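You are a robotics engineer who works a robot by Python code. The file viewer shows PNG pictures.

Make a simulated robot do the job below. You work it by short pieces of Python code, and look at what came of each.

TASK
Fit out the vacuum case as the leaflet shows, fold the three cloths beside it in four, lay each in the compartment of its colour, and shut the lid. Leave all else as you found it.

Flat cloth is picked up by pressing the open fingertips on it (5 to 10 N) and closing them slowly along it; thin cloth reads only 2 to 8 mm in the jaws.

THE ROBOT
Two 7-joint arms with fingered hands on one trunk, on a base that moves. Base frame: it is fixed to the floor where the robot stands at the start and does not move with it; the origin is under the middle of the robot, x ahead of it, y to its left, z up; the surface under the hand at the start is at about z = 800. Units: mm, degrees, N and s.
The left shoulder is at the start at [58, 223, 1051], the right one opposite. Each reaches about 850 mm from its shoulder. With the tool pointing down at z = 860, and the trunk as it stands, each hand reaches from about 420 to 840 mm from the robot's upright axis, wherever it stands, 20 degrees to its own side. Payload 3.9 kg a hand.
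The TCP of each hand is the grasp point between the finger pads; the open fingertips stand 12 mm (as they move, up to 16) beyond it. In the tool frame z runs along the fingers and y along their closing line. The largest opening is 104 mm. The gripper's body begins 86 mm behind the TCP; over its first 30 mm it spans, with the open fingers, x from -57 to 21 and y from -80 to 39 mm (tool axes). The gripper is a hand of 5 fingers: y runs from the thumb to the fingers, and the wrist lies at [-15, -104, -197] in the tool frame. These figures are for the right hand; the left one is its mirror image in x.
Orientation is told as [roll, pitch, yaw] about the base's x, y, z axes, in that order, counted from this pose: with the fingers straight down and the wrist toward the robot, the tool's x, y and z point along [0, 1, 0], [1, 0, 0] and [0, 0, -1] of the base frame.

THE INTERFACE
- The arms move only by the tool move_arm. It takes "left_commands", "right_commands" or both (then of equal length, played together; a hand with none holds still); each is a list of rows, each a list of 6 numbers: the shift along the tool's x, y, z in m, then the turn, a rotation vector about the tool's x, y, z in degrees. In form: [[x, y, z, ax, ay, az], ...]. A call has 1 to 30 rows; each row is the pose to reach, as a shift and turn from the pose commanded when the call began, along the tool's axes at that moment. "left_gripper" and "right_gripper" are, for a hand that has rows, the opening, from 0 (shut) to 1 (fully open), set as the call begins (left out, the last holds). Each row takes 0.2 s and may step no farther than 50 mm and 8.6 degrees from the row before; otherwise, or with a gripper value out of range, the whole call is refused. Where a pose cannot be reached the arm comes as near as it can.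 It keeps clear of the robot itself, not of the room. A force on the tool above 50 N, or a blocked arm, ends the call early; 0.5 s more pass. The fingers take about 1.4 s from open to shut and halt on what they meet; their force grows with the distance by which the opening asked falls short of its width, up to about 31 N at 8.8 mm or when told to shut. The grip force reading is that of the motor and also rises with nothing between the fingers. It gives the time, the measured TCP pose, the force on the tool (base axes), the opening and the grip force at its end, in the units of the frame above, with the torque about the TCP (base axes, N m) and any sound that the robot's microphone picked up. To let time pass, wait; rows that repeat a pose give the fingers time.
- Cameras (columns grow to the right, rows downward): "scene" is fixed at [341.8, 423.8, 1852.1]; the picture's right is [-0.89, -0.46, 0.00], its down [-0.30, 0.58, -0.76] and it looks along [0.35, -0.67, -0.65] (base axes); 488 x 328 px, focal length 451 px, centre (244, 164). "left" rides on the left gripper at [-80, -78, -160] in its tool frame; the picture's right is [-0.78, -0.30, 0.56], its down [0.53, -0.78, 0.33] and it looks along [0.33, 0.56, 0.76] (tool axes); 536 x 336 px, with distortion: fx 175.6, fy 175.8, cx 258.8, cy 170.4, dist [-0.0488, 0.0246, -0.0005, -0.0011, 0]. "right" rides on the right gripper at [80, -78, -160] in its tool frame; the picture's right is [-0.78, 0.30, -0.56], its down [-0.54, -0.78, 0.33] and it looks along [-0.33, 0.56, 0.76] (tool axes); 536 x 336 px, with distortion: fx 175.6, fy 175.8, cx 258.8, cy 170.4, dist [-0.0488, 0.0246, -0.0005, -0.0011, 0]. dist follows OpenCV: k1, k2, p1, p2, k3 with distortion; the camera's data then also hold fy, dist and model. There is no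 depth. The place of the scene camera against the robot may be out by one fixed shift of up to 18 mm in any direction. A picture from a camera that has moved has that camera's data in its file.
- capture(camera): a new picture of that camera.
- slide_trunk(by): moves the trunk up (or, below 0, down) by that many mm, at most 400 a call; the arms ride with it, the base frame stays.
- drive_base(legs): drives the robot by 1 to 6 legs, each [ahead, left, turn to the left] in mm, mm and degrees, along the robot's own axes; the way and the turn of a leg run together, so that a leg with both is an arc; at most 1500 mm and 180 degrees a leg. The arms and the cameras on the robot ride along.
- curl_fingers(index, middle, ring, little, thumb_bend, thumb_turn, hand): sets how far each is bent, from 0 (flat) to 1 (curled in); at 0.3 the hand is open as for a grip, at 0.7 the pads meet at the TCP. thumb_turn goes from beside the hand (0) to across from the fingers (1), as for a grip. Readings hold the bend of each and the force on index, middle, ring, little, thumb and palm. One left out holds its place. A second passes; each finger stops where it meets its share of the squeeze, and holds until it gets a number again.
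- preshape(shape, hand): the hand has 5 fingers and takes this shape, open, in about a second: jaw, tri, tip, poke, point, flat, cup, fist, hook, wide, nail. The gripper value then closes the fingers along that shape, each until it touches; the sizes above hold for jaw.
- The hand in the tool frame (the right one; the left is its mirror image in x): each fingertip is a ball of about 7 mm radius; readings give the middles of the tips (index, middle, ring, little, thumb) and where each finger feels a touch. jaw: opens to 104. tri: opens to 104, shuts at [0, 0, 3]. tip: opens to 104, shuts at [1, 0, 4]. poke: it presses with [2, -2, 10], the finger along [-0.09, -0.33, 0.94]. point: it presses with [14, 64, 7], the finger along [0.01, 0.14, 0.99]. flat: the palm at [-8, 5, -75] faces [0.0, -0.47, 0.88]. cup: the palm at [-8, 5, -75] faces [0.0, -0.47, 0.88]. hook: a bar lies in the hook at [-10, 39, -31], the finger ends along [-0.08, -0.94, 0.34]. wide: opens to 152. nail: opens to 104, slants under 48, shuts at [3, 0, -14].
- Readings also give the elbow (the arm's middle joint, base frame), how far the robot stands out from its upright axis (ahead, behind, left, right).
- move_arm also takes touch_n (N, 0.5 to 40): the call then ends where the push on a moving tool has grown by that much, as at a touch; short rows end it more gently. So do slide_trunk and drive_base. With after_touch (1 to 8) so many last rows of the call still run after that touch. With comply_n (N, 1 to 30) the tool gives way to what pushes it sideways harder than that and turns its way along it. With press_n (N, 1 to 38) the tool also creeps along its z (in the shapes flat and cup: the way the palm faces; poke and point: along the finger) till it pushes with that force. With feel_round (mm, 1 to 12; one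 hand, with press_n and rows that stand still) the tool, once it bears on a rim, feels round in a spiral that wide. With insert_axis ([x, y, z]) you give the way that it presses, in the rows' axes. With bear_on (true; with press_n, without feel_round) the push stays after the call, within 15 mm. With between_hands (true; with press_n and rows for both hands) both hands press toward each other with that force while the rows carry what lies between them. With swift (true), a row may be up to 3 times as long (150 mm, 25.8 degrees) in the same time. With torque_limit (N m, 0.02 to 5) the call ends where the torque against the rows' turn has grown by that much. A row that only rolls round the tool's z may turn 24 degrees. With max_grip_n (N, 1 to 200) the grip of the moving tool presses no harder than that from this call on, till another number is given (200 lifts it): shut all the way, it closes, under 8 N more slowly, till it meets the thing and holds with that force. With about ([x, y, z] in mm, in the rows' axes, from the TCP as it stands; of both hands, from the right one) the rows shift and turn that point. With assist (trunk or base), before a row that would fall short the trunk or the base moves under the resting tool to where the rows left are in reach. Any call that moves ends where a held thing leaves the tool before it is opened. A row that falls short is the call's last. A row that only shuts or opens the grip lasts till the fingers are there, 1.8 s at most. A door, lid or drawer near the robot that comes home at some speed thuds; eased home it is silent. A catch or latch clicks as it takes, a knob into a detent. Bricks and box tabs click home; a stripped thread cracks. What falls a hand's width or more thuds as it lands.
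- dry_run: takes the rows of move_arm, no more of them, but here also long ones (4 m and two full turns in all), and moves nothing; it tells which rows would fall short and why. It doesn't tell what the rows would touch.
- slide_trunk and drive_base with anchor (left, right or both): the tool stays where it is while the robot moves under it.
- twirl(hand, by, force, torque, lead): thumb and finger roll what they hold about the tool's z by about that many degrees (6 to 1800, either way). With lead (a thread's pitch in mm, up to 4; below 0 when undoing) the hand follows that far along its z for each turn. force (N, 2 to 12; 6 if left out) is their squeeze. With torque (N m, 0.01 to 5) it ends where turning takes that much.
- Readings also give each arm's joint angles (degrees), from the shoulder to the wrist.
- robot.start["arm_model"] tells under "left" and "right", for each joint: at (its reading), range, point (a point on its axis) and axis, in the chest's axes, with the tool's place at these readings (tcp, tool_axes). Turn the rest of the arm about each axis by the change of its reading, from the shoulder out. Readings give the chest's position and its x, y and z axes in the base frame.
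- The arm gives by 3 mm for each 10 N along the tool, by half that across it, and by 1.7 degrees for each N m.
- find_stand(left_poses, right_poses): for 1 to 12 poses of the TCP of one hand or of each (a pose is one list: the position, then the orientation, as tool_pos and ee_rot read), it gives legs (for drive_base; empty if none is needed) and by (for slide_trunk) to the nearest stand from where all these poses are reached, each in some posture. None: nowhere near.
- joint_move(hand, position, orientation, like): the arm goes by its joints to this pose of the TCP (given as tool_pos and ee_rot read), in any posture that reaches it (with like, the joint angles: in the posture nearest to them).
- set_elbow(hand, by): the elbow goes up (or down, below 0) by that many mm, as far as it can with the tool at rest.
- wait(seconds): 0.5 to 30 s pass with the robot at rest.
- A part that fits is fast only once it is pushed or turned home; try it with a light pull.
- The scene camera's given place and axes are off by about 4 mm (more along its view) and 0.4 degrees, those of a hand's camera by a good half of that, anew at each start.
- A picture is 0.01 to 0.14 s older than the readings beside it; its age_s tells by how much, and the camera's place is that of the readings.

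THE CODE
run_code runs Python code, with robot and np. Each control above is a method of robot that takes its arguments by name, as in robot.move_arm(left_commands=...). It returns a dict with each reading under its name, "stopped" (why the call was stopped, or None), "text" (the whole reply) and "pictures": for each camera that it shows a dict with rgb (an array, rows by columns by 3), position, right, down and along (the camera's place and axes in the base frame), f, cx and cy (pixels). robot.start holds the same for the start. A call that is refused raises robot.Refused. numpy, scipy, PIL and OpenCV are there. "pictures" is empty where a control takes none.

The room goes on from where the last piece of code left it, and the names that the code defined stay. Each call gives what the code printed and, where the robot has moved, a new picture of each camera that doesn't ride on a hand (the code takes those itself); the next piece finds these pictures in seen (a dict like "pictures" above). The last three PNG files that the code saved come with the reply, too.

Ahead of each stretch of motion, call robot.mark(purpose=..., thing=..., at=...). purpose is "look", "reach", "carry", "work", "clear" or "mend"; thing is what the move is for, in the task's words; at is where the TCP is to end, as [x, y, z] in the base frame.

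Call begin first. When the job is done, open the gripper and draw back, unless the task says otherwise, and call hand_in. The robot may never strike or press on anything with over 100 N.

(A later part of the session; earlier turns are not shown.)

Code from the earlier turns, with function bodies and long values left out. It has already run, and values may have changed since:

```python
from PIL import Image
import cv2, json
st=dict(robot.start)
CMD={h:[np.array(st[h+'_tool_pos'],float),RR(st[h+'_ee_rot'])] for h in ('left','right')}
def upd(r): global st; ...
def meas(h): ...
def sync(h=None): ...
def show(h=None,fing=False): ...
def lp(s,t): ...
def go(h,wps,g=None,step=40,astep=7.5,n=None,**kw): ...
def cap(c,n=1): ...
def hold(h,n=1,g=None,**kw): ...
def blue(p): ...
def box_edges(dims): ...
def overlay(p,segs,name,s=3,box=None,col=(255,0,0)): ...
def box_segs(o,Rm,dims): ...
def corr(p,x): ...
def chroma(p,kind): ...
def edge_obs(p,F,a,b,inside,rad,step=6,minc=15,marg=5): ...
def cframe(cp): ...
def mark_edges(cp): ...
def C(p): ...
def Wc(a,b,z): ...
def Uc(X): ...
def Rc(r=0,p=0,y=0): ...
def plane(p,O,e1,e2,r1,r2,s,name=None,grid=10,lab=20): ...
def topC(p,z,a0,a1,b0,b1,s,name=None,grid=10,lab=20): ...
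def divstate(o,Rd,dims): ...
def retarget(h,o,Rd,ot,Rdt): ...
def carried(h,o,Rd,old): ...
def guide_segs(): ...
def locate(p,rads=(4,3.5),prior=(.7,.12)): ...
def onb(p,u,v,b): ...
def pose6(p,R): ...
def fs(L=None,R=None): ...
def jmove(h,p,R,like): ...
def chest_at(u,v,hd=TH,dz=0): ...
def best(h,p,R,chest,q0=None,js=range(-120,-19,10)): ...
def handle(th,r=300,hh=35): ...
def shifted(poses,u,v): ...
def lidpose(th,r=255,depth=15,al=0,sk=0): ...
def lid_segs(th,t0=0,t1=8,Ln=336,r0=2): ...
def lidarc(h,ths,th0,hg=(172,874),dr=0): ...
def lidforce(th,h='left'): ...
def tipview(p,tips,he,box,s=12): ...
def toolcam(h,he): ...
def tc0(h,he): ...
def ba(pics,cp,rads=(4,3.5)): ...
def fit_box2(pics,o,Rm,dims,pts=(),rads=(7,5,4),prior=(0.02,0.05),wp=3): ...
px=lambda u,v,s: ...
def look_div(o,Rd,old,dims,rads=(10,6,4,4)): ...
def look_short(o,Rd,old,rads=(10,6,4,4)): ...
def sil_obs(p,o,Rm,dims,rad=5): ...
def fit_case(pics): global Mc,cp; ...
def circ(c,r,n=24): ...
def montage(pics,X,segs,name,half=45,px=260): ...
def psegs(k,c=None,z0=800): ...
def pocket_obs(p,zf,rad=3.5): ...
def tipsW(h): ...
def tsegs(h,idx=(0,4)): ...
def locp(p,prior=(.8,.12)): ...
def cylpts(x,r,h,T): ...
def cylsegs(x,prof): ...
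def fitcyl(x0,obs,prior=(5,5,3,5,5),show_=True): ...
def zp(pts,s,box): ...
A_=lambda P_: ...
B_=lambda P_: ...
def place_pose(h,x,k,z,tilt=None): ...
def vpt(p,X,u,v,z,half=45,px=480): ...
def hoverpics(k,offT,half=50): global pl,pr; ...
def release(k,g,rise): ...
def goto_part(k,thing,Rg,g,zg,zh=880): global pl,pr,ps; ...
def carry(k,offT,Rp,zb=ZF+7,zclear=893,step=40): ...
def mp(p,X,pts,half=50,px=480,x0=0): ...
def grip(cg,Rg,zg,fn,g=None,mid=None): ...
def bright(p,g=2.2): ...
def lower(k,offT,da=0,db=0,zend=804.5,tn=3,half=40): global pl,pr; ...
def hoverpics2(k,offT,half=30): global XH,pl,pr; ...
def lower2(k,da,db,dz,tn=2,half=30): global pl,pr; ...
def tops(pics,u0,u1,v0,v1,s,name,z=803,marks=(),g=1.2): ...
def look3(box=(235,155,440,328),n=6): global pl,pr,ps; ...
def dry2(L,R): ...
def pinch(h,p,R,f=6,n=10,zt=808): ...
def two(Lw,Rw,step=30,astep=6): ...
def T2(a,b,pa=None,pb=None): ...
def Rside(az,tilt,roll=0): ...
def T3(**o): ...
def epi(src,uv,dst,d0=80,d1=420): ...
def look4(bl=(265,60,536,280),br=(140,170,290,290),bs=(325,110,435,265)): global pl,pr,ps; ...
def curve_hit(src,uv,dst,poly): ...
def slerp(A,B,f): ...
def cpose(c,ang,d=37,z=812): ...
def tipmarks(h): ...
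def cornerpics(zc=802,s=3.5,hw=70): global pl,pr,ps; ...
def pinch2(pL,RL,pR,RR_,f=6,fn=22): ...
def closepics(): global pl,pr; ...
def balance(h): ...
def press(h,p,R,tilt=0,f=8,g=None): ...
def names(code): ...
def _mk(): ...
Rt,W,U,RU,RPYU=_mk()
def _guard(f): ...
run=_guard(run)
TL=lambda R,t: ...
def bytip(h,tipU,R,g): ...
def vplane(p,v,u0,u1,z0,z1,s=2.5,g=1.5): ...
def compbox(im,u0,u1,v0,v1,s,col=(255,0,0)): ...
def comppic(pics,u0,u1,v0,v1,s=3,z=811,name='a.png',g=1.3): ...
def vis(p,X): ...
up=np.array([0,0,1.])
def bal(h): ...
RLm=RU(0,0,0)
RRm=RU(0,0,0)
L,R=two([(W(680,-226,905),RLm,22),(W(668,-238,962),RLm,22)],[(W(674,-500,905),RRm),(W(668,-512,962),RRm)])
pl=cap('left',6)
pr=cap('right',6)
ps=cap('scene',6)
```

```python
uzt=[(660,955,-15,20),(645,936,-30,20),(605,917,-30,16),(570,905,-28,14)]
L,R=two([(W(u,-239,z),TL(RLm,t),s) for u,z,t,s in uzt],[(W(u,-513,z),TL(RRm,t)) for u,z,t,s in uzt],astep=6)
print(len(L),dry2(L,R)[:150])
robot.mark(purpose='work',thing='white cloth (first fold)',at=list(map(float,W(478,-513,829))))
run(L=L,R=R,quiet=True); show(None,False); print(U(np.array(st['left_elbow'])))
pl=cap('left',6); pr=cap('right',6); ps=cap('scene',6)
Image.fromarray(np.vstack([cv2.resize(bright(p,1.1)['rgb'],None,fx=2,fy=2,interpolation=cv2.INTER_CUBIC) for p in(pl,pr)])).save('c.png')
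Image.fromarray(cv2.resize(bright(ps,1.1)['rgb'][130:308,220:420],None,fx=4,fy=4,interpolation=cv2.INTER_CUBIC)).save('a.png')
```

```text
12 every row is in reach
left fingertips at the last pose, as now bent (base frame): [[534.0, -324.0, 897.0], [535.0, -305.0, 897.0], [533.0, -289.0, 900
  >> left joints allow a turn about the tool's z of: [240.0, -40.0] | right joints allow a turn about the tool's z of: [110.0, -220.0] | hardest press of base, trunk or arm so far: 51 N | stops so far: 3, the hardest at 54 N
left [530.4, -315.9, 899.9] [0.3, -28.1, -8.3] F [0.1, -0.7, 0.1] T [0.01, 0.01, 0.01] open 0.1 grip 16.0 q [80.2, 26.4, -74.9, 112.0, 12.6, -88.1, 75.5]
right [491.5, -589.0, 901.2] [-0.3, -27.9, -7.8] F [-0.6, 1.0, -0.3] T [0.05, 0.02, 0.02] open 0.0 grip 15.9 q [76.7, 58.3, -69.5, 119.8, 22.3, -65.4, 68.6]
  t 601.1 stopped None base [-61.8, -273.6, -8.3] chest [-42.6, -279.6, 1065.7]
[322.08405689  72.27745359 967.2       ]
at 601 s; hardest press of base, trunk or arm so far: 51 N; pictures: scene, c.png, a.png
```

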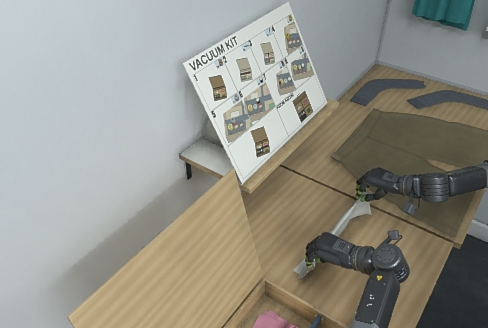

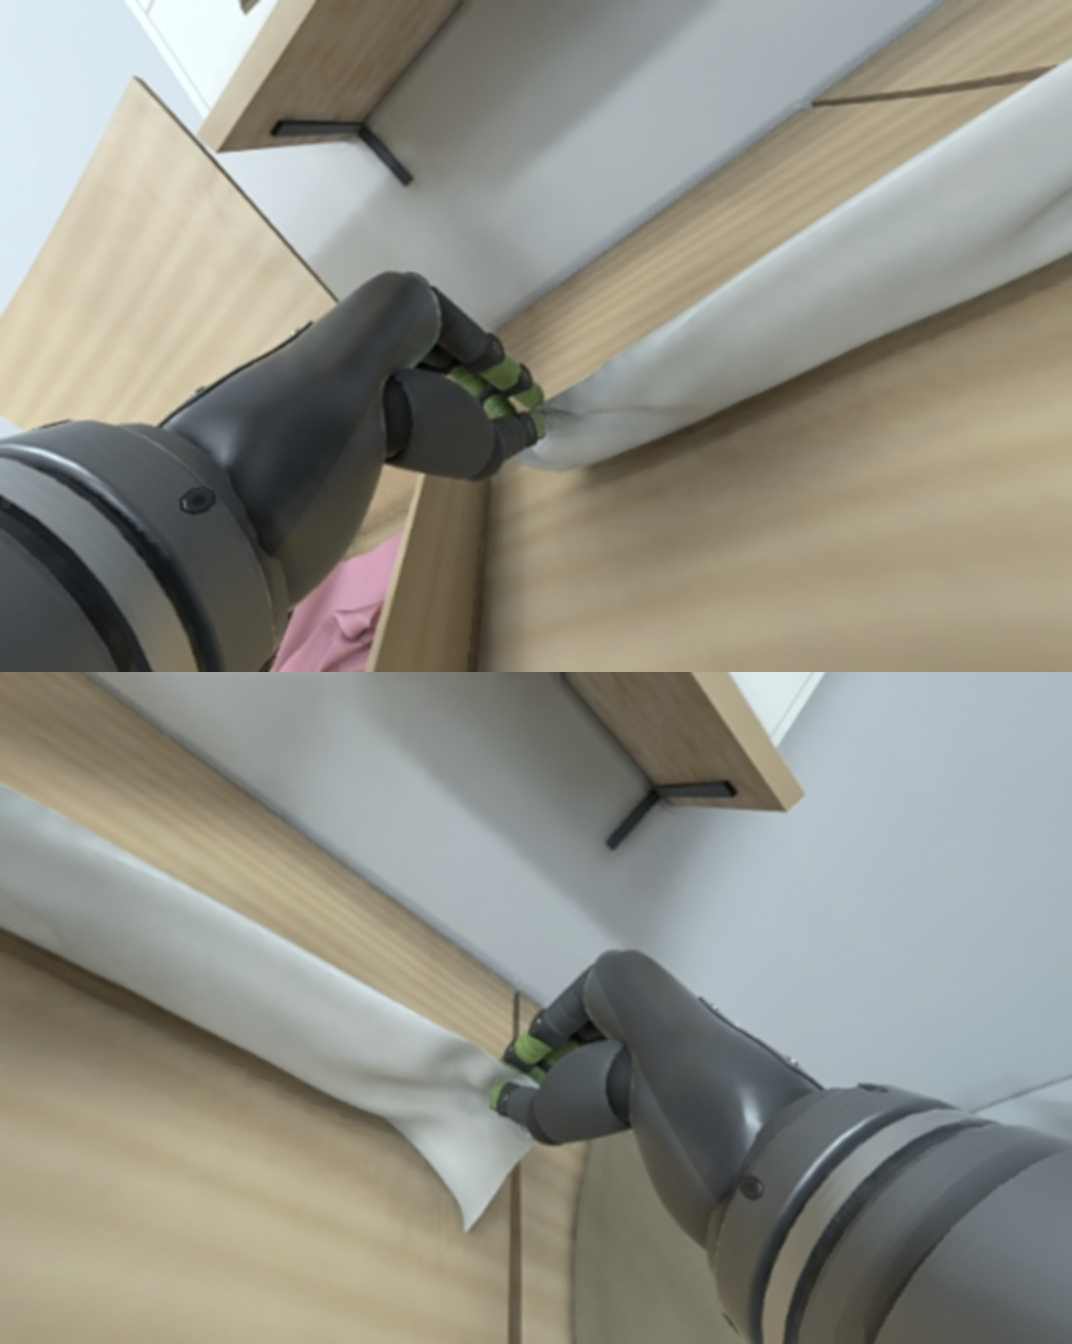

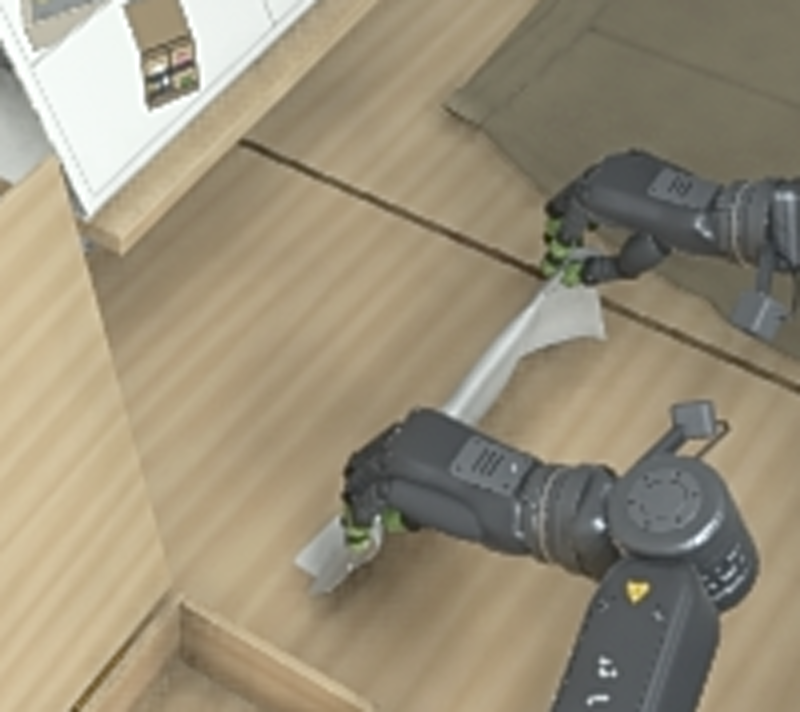

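```python
print(T3(r=(234,280),s=(371.2,214.5)))
L,R=two([(W(548,-243,898),TL(RLm,-24),10)],[(W(546,-511,900),TL(RU(0,0,35),-36))],astep=6)
print(len(L),dry2(L,R)[:150])
run(L=L,R=R,quiet=True); show(None,False); print(U(np.array(st['left_elbow'])),U(np.array(st['right_elbow'])))
pl=cap('left',6); pr=cap('right',6); ps=cap('scene',6)
Image.fromarray(np.vstack([cv2.resize(bright(p,1.1)['rgb'],None,fx=2,fy=2,interpolation=cv2.INTER_CUBIC) for p in(pl,pr)])).save('c.png')
Image.fromarray(cv2.resize(bright(ps,1.1)['rgb'][130:308,220:420],None,fx=4,fy=4,interpolation=cv2.INTER_CUBIC)).save('a.png')
```

```text
(array([ 531., -552.,  811.]), array([0.9, 0.9]))
6 every row is in reach
left fingertips at the last pose, as now bent (base frame): [[512.0, -325.0, 890.0], [512.0, -305.0, 890.0], [511.0, -290.0, 893
  >> left joints allow a turn about the tool's z of: [240.0, -30.0] | right joints allow a turn about the tool's z of: [0.0, 0.0] | hardest press of base, trunk or arm so far: 51 N | stops so far: 3, the hardest at 54 N
left [508.8, -316.9, 893.5] [0.5, -23.8, -8.4] F [-0.3, -0.1, -0.8] T [-0.02, -0.01, 0.01] open 0.1 grip 16.1 q [79.8, 25.7, -73.7, 114.3, 16.6, -92.2, 75.0]
right [469.3, -583.1, 895.7] [-0.4, -35.6, 27.0] F [0.7, -0.2, 0.0] T [-0.01, -0.02, -0.03] open 0.0 grip 15.6 q [88.6, 73.0, -89.4, 112.6, 58.0, -11.1, 26.2]
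  t 603.6 stopped None base [-61.8, -273.6, -8.3] chest [-42.9, -280.0, 1065.3]
[322.71507472  65.09401316 965.1       ] [ 147.92577193 -810.58877737 1041.2       ]
at 604 s; hardest press of base, trunk or arm so far: 51 N; pictures: scene, c.png, a.png
```

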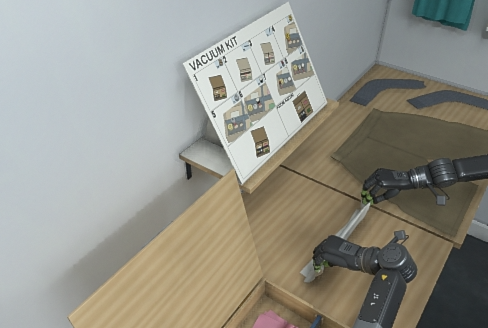

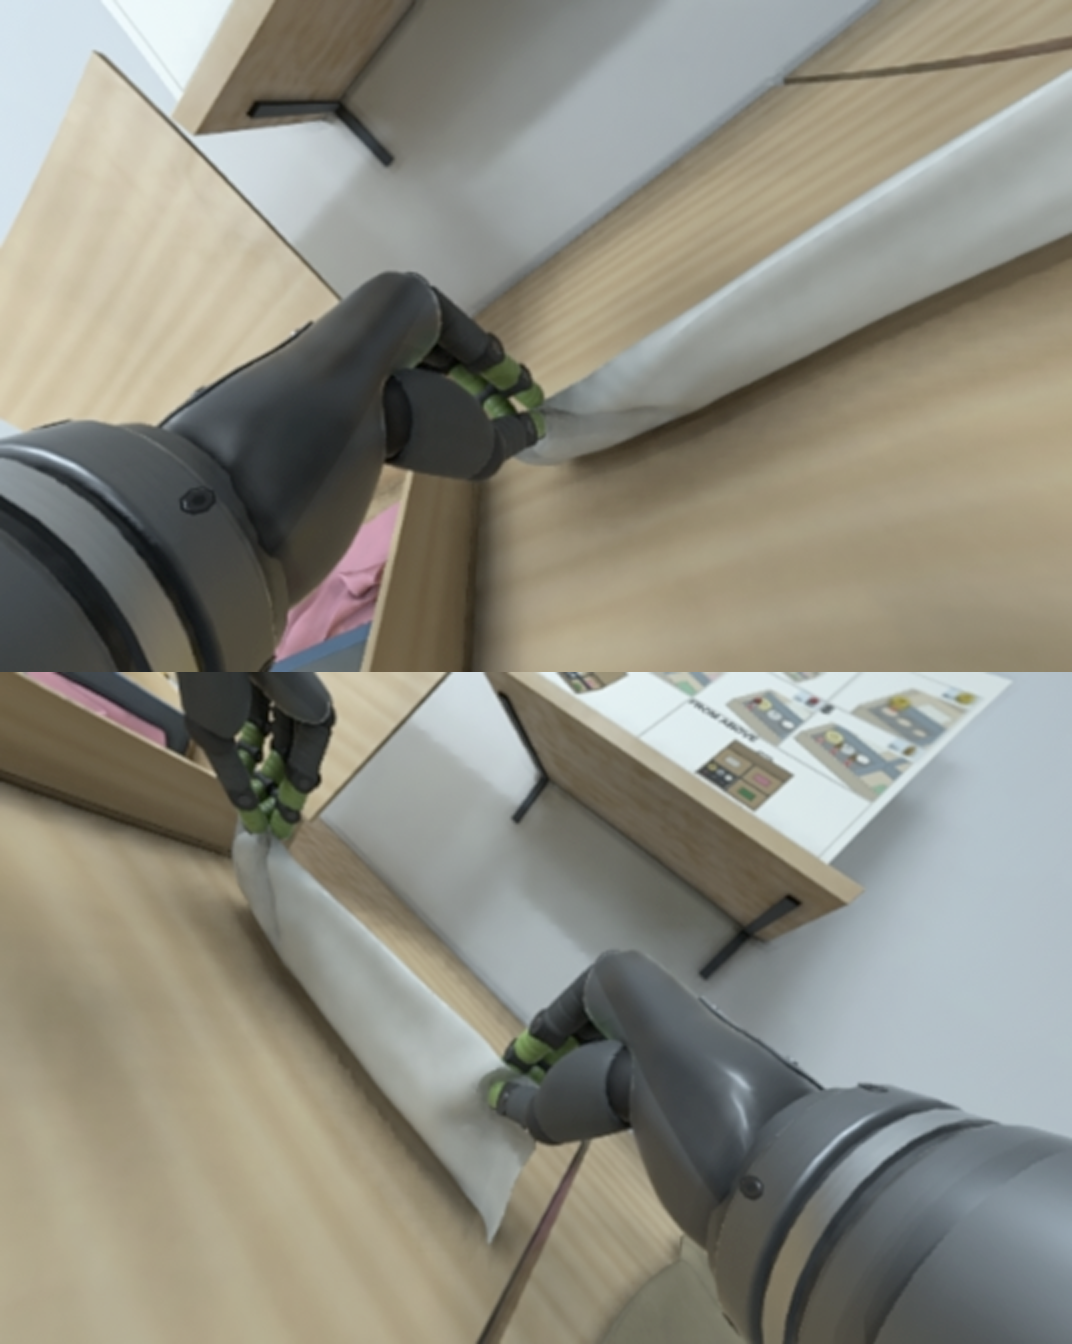

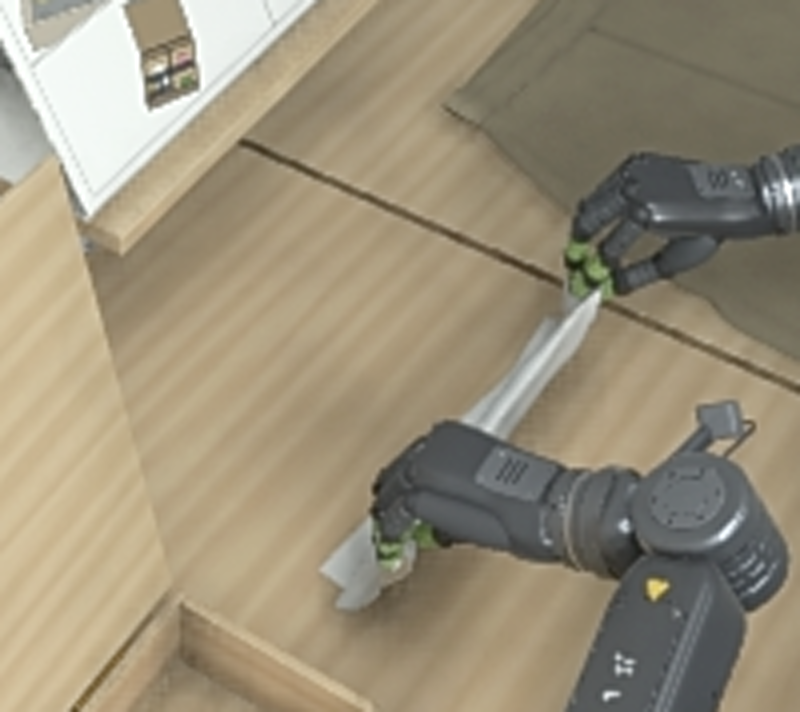

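```python
Lw=[(W(522,-242,885),TL(RLm,-20),12),(W(490,-241,858),TL(RLm,-12),14),(W(466,-240,838),TL(RLm,-6),12),(W(456,-240,828),TL(RLm,-3),10)]
Rw=[(W(520,-511,886),TL(RU(0,0,33),-32)),(W(489,-512,858),TL(RU(0,0,22),-20)),(W(466,-513,838),TL(RU(0,0,10),-10)),(W(456,-513,828),TL(RU(0,0,5),-5))]
L,R=two(Lw,Rw,astep=6)
print(len(L),dry2(L,R)[:150])
run(L=L,R=R,quiet=True); show(None,False); print(U(np.array(st['left_elbow'])),U(np.array(st['right_elbow'])))
pl=cap('left',6); pr=cap('right',6); ps=cap('scene',6)
tops([ps,pl,pr],400,640,-600,-170,1.9,'b.png',z=805,g=1.0)
```

```text
11 every row is in reach
left fingertips at the last pose, as now bent (base frame): [[420.0, -308.0, 818.0], [420.0, -289.0, 819.0], [420.0, -274.0, 823
  >> left joints allow a turn about the tool's z of: [240.0, -90.0] | right joints allow a turn about the tool's z of: [110.0, -220.0] | hardest press of base, trunk or arm so far: 51 N | stops so far: 3, the hardest at 54 N
left [415.8, -301.7, 823.4] [0.1, -3.0, -8.1] F [-0.3, -0.3, 0.6] T [-0.03, 0.03, -0.07] open 0.1 grip 16.4 q [73.1, 25.9, -71.2, 120.5, 31.7, -102.0, 77.6]
right [378.7, -573.8, 823.8] [-0.6, -5.0, -2.8] F [-0.1, 0.6, 0.1] T [-0.01, 0.02, 0.0] open 0.0 grip 15.7 q [81.8, 66.2, -80.4, 129.4, 43.2, -68.8, 64.5]
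  t 607.1 stopped None base [-61.8, -273.6, -8.3] chest [-43.1, -279.6, 1065.2]
[310.7353318   66.19662808 932.9       ] [ 177.31263705 -798.57452924 1016.6       ]
at 607 s; hardest press of base, trunk or arm so far: 51 N; pictures: scene, b.png
```

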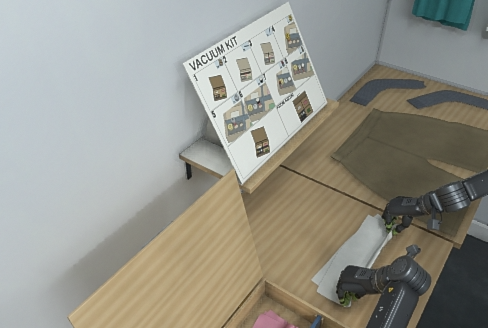

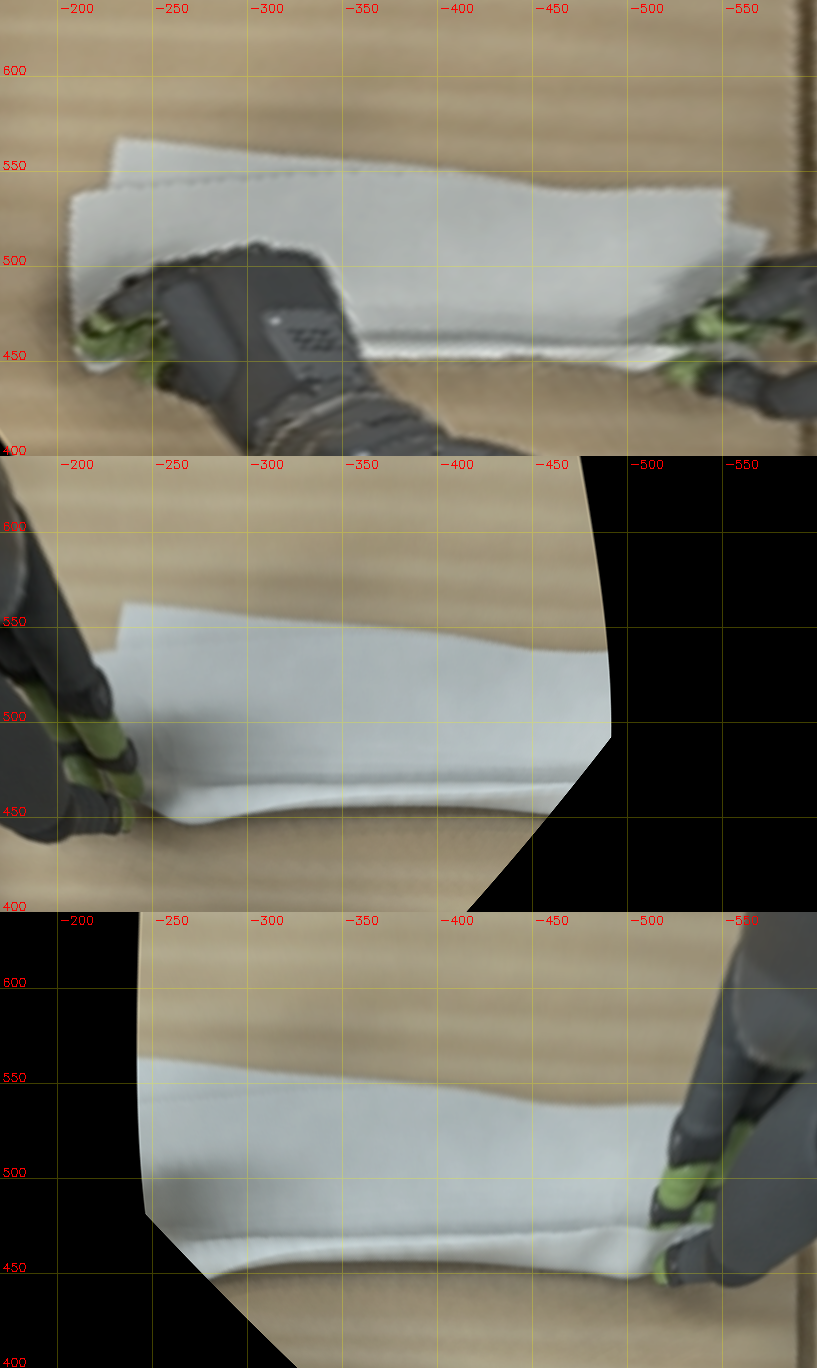

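```python
robot.mark(purpose='clear',thing='white cloth',at=list(map(float,W(455,-513,880))))
run(L=[(W(453,-240,829),CMD['left'][1])]*3,R=[(W(453,-513,829),CMD['right'][1])]*3,lg=0.35,rg=0.35,quiet=True)
r=upd(robot.slide_trunk(by=55)); sync(); show(); print(U(np.array(st['left_elbow'])))
RL2=TL(RU(0,0,-93),-0.3)
robot.mark(purpose='reach',thing='white cloth (middle of the strip)',at=list(map(float,W(495,-391,812))))
L,R=two([(W(480,-310,885),RU(0,0,-48),30)],[(W(490,-600,915),RU(0,0,45))],astep=8)
run(L=L,R=R,lg=0.56,rg=0.56,quiet=True); show(None,False); print(U(np.array(st['left_elbow'])))
pl=cap('left',6); pr=cap('right',6); ps=cap('scene',6)
tops([ps,pl,pr],400,620,-600,-170,2.2,'b.png',z=805,g=1.0)
```

```text
>> left joints allow a turn about the tool's z of: [240.0, -90.0] | right joints allow a turn about the tool's z of: [110.0, -220.0] | hardest press of base, trunk or arm so far: 51 N | stops so far: 3, the hardest at 54 N
left [414.7, -300.6, 831.2] [0.2, -3.1, -7.9] F [0.2, -0.6, -0.1] T [-0.02, 0.02, -0.03] open 38.2 grip 0.0 q [72.1, 25.4, -69.7, 120.6, 31.2, -103.1, 76.5]
right [374.8, -572.4, 831.1] [-0.5, -5.0, -2.9] F [-1.3, -0.5, 0.2] T [-0.03, 0.02, 0.02] open 36.3 grip 0.1 q [78.7, 66.0, -76.9, 129.7, 43.4, -70.1, 63.5]
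  t 609.1 stopped the arm was blocked (no touch is felt); the commanded pose is now the measured one base [-61.8, -273.6, -8.2] chest [-45.6, -278.6, 1069.2]
[307.6268247   63.93009249 934.5       ]
  >> left joints allow a turn about the tool's z of: [170.0, -170.0] | right joints allow a turn about the tool's z of: [190.0, -150.0] | hardest press of base, trunk or arm so far: 51 N | stops so far: 4, the hardest at 54 N
left [431.4, -372.7, 885.7] [0.3, -0.1, -56.2] F [0.2, 0.4, 0.2] T [0.03, 0.03, -0.02] open 56.8 grip 0.1 q [80.3, 22.4, -63.8, 104.5, 60.2, -78.7, 26.0]
right [400.8, -664.9, 914.9] [0.1, 0.0, 36.8] F [-0.7, -0.5, 0.0] T [0.02, -0.01, -0.01] open 57.9 grip 0.1 q [88.5, 70.7, -68.2, 100.2, 99.3, -67.1, -17.2]
  t 611.8 stopped None base [-61.8, -273.6, -8.3] chest [-45.1, -280.2, 1070.1]
[328.09483239  48.79468166 972.6       ]
at 612 s; hardest press of base, trunk or arm so far: 51 N; pictures: scene, b.png
```

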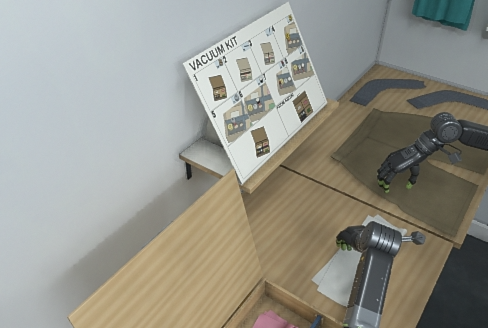

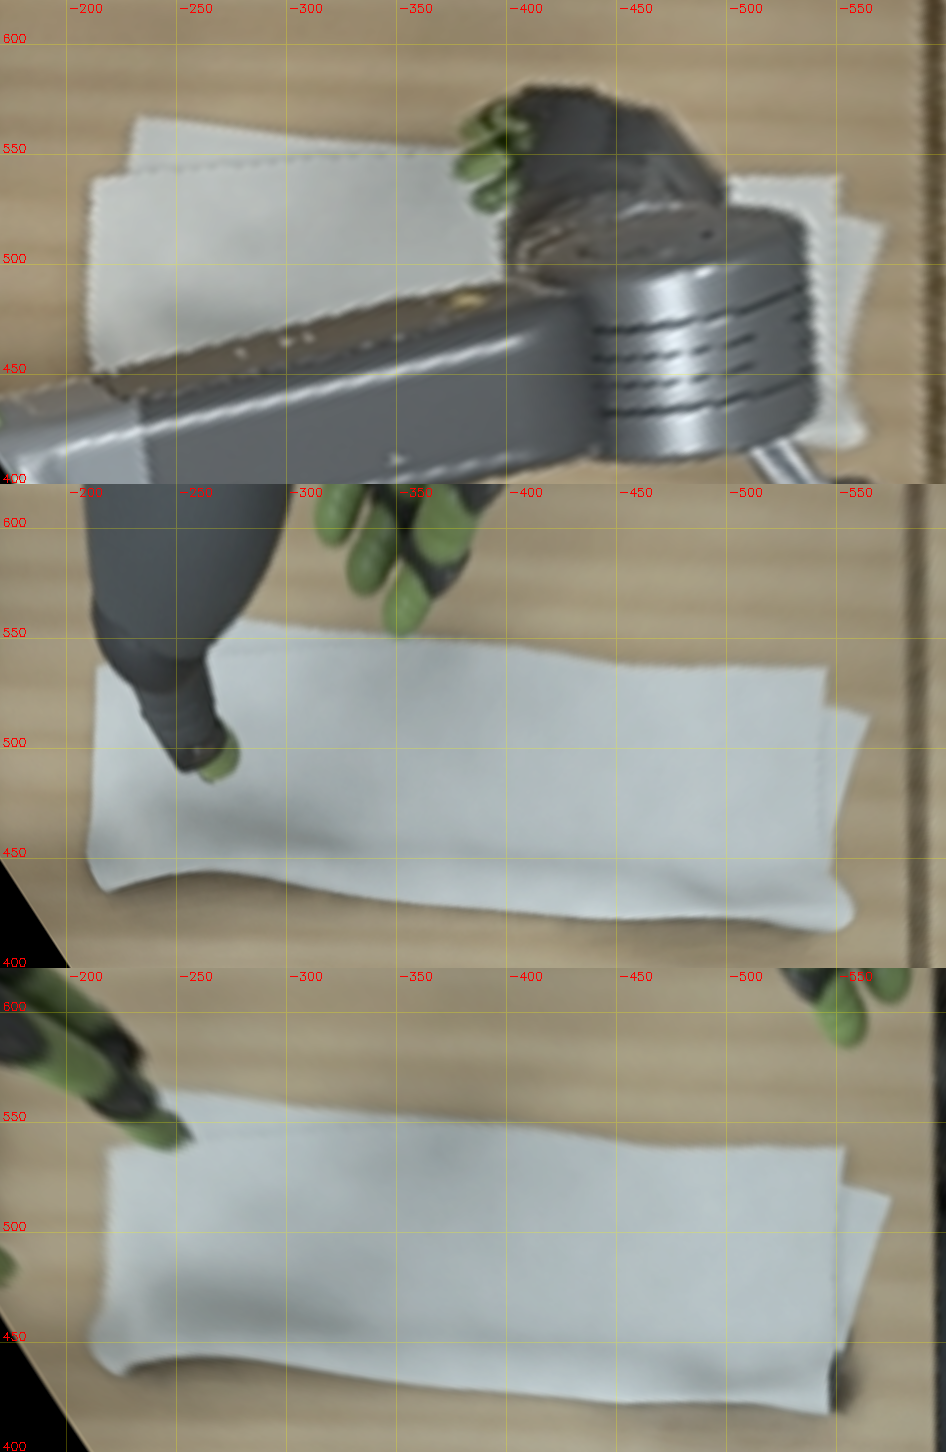

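```python
print(st['trunk travel left (down, up)'])
r=upd(robot.slide_trunk(by=55,anchor='both')); sync(); show(); print(U(np.array(st['left_elbow'])),st['chest axes'])
```

```text
[-186.0, 205.0]
left [432.1, -374.6, 884.0] [0.3, -0.1, -56.2] F [0.1, -0.6, 1.4] T [0.01, -0.02, -0.01] open 56.8 grip 0.1 q [72.8, 23.0, -69.0, 99.6, 56.8, -70.3, 23.3]
right [400.2, -665.4, 914.6] [0.2, 0.0, 36.8] F [-0.2, 0.3, -0.1] T [0.01, -0.01, 0.04] open 57.9 grip 0.0 q [81.9, 68.6, -75.1, 96.4, 98.3, -58.6, -21.2]
  t 613.5 stopped None base [-61.8, -273.6, -8.3] chest [-64.7, -277.1, 1124.7]
[ 305.2526262    50.95884808 1013.4       ] [[0.9861, -0.1429, -0.0844], [0.1435, 0.9896, 0.0015], [0.0833, -0.0136, 0.9964]]
at 613 s; hardest press of base, trunk or arm so far: 51 N; pictures: scene
```

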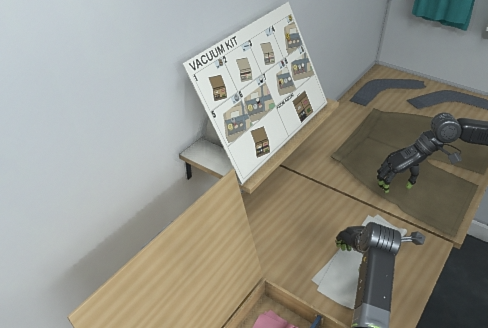

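```python
RL2=TL(RU(0,0,-93),-0.3); pm=W(492,-388,812)
robot.mark(purpose='reach',thing='white cloth (middle of the strip)',at=list(map(float,pm)))
L,R=two([(pm+up*32,RL2,25),(pm+up*16,RL2,16),(pm+up*6,RL2,10)],[(W(510,-640,905),RU(0,0,72)),(W(510,-645,903),RU(0,0,76)),(W(510,-648,902),RU(0,0,78))],astep=8)
print(len(L),dry2(L,R)[:100])
run(L=L,R=R,quiet=True); print(U(np.array(st['left_elbow'])))
hold('left',4,press_n=8,quiet=True); show('left',True); print(bal('left'),U(meas('left')[0]))
```

```text
8 every row is in reach
left fingertips at the last pose, as now bent (base frame): [[418.0, -488.0, 8
  >> left joints allow a turn about the tool's z of: [40.0, -150.0] | right joints allow a turn about the tool's z of: [240.0, -90.0] | hardest press of base, trunk or arm so far: 51 N | stops so far: 4, the hardest at 54 N
[316.68536929 -46.60801302 998.7       ]
  >> left joints allow a turn about the tool's z of: [40.0, -140.0] | hardest press of base, trunk or arm so far: 51 N | stops so far: 4, the hardest at 54 N
left [430.8, -454.3, 813.2] [0.4, -0.4, -101.2] F [-0.6, 0.9, 10.6] T [0.34, -0.07, 0.07] open 59.1 grip 0.1 q [70.3, 4.9, -68.8, 64.2, 84.8, -66.4, -44.0]
   tips [[-6.4, 36.3, 3.4], [11.9, 35.6, 3.0], [27.2, 37.8, 0.0], [43.1, 39.5, -12.0], [-0.4, -37.4, 3.4]] ff [0.0, 0.0, 0.0, 0.0, 0.0, 0.1] bend [0.48, 0.48, 0.47, 0.47, 0.47, 1.0]
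  t 616.9 stopped None base [-61.8, -273.6, -8.3] chest [-66.1, -277.0, 1126.0]
(10.6, array([  1., -32.])) [ 491.19192486 -388.21079706  813.2       ]
at 617 s; hardest press of base, trunk or arm so far: 51 N; pictures: scene
```

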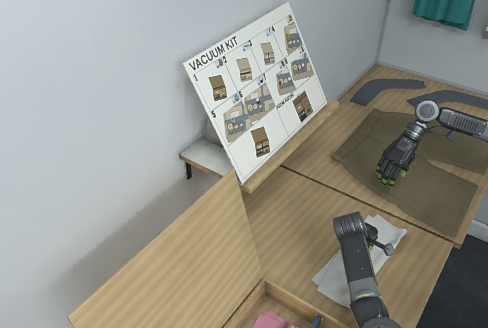

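```python
robot.mark(purpose='work',thing='white cloth (second fold)',at=list(map(float,W(492,-388,1020))))
RL2=TL(RU(0,0,-93),0.5)
run(L=[(CMD['left'][0],RL2)]*3,press_n=8,quiet=True); b_=bal('left'); print(b_)
assert abs(b_[1][1])<22
RL2=TL(RU(0,0,-93),0.0)
run(L=[(CMD['left'][0],RL2)]*13,lg=0,press_n=7,max_grip_n=16,quiet=True); show('left',True)
go('left',[(W(492,-388,824),RL2,6),(W(492,-388,862),RL2,13)],quiet=True); show('left',True)
pl=cap('left',6); pr=cap('right',6); ps=cap('scene',6)
Image.fromarray(np.vstack([cv2.resize(bright(p,1.1)['rgb'],None,fx=2,fy=2,interpolation=cv2.INTER_CUBIC) for p in(pl,pr)])).save('c.png')
tops([ps,pl,pr],400,620,-600,-170,2.0,'b.png',z=805,g=1.0)
```

```text
>> left joints allow a turn about the tool's z of: [40.0, -140.0] | hardest press of base, trunk or arm so far: 51 N | stops so far: 4, the hardest at 54 N
(5.8, array([ 9., 16.]))
  >> left joints allow a turn about the tool's z of: [40.0, -140.0] | hardest press of base, trunk or arm so far: 51 N | stops so far: 4, the hardest at 54 N
left [431.1, -456.3, 813.6] [-0.1, 0.2, -101.2] F [0.9, 0.0, 6.1] T [0.01, 0.0, -0.04] open 4.8 grip 16.1 q [70.8, 4.3, -68.9, 63.1, 85.0, -67.1, -44.1]
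   tips [[-5.7, 11.5, 4.5], [10.9, 2.6, 3.9], [27.7, 1.0, 0.5], [42.8, 3.8, -11.9], [-0.4, -14.0, 2.7]] ff [0.0, 0.0, 0.0, 0.0, 0.0, 0.0] bend [0.67, 0.71, 0.71, 0.71, 0.66, 1.0]
  t 621.0 stopped None base [-61.8, -273.6, -8.3] chest [-65.6, -277.4, 1125.9]
  >> left joints allow a turn about the tool's z of: [40.0, -160.0] | hardest press of base, trunk or arm so far: 51 N | stops so far: 4, the hardest at 54 N
left [431.6, -453.1, 859.0] [-0.3, 0.4, -101.2] F [-0.3, -0.4, 0.5] T [0.01, 0.0, 0.01] open 2.0 grip 16.3 q [74.3, 5.2, -66.9, 66.5, 85.8, -71.2, -40.2]
   tips [[-5.6, 8.4, 3.2], [12.0, 5.0, 4.8], [27.7, 1.0, 0.5], [42.8, 3.8, -11.9], [0.2, -8.6, 2.0]] ff [0.0, 0.0, 0.1, 0.0, 0.1, 0.1] bend [0.7, 0.7, 0.71, 0.71, 0.68, 1.0]
  t 622.5 stopped None base [-61.8, -273.6, -8.3] chest [-64.7, -278.7, 1125.9]
at 623 s; hardest press of base, trunk or arm so far: 51 N; pictures: scene, c.png, b.png
```

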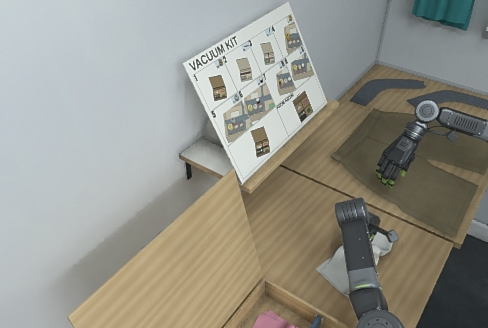

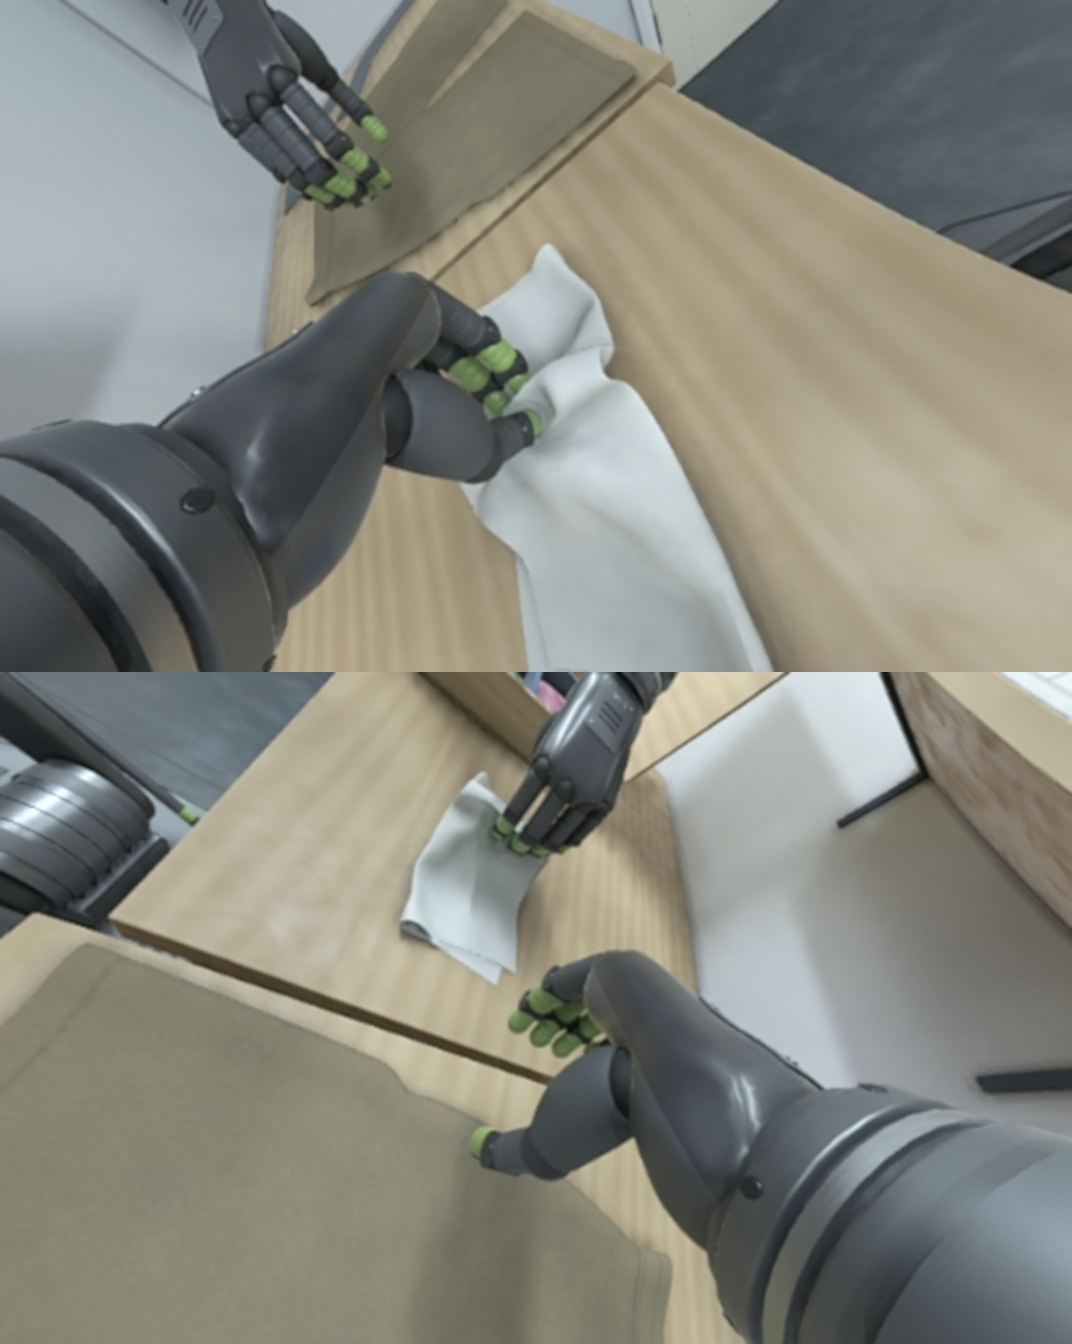

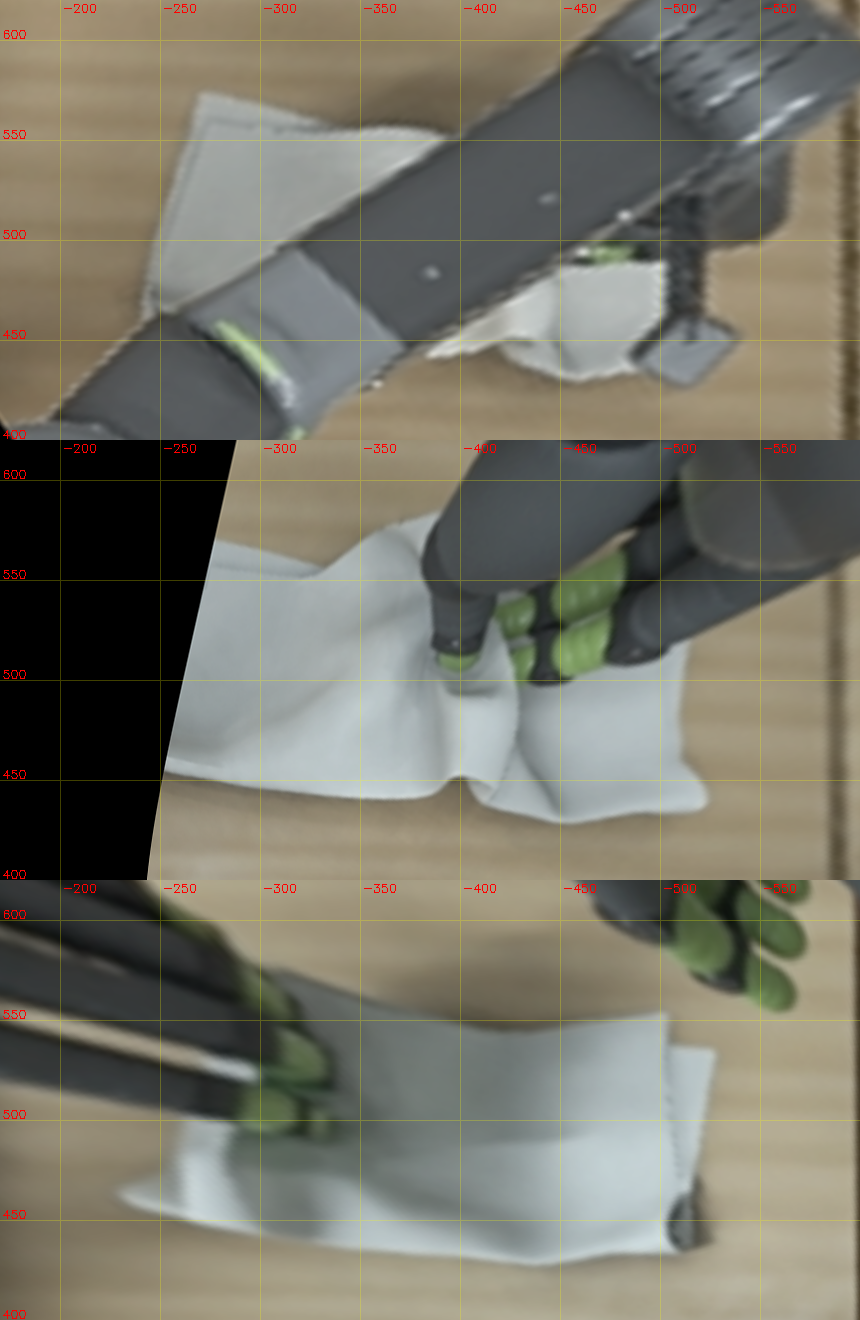

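```python
go('left',[(W(494,-388,940),RL2,22),(W(500,-380,1020),RL2,27)],quiet=True,max_grip_n=20); show('left',True)
pl=cap('left',6); pr=cap('right',6); ps=cap('scene',6)
Image.fromarray(np.hstack([cv2.resize(bright(pr,1.4)['rgb'][0:130,190:320],None,fx=6,fy=6,interpolation=cv2.INTER_CUBIC),cv2.resize(bright(pl,1.1)['rgb'][160:290,225:355],None,fx=6,fy=6,interpolation=cv2.INTER_CUBIC)])).save('a.png')
Image.fromarray(np.hstack([vplane(pr,-400,390,620,800,1040,g=1.4),vplane(ps,-350,390,620,800,1040,g=1.0)])).save('b.png')
```

```text
>> left joints allow a turn about the tool's z of: [40.0, -160.0] | hardest press of base, trunk or arm so far: 51 N | stops so far: 4, the hardest at 54 N
left [440.6, -444.9, 1017.0] [-0.4, 0.4, -101.3] F [-0.1, -0.4, -0.7] T [0.03, -0.01, 0.01] open 0.8 grip 20.4 q [89.3, 3.4, -60.0, 63.4, 92.8, -83.8, -34.9]
   tips [[-7.1, 8.5, 2.3], [9.6, 4.7, 4.8], [28.3, 0.6, 0.8], [43.3, 1.8, -12.4], [0.2, -8.6, 2.0]] ff [0.0, 0.0, 0.0, 0.1, 0.0, 0.1] bend [0.7, 0.7, 0.71, 0.71, 0.68, 1.0]
  t 624.6 stopped None base [-61.8, -273.6, -8.3] chest [-64.5, -278.7, 1126.2]
at 626 s; hardest press of base, trunk or arm so far: 51 N; pictures: scene, a.png, b.png
```

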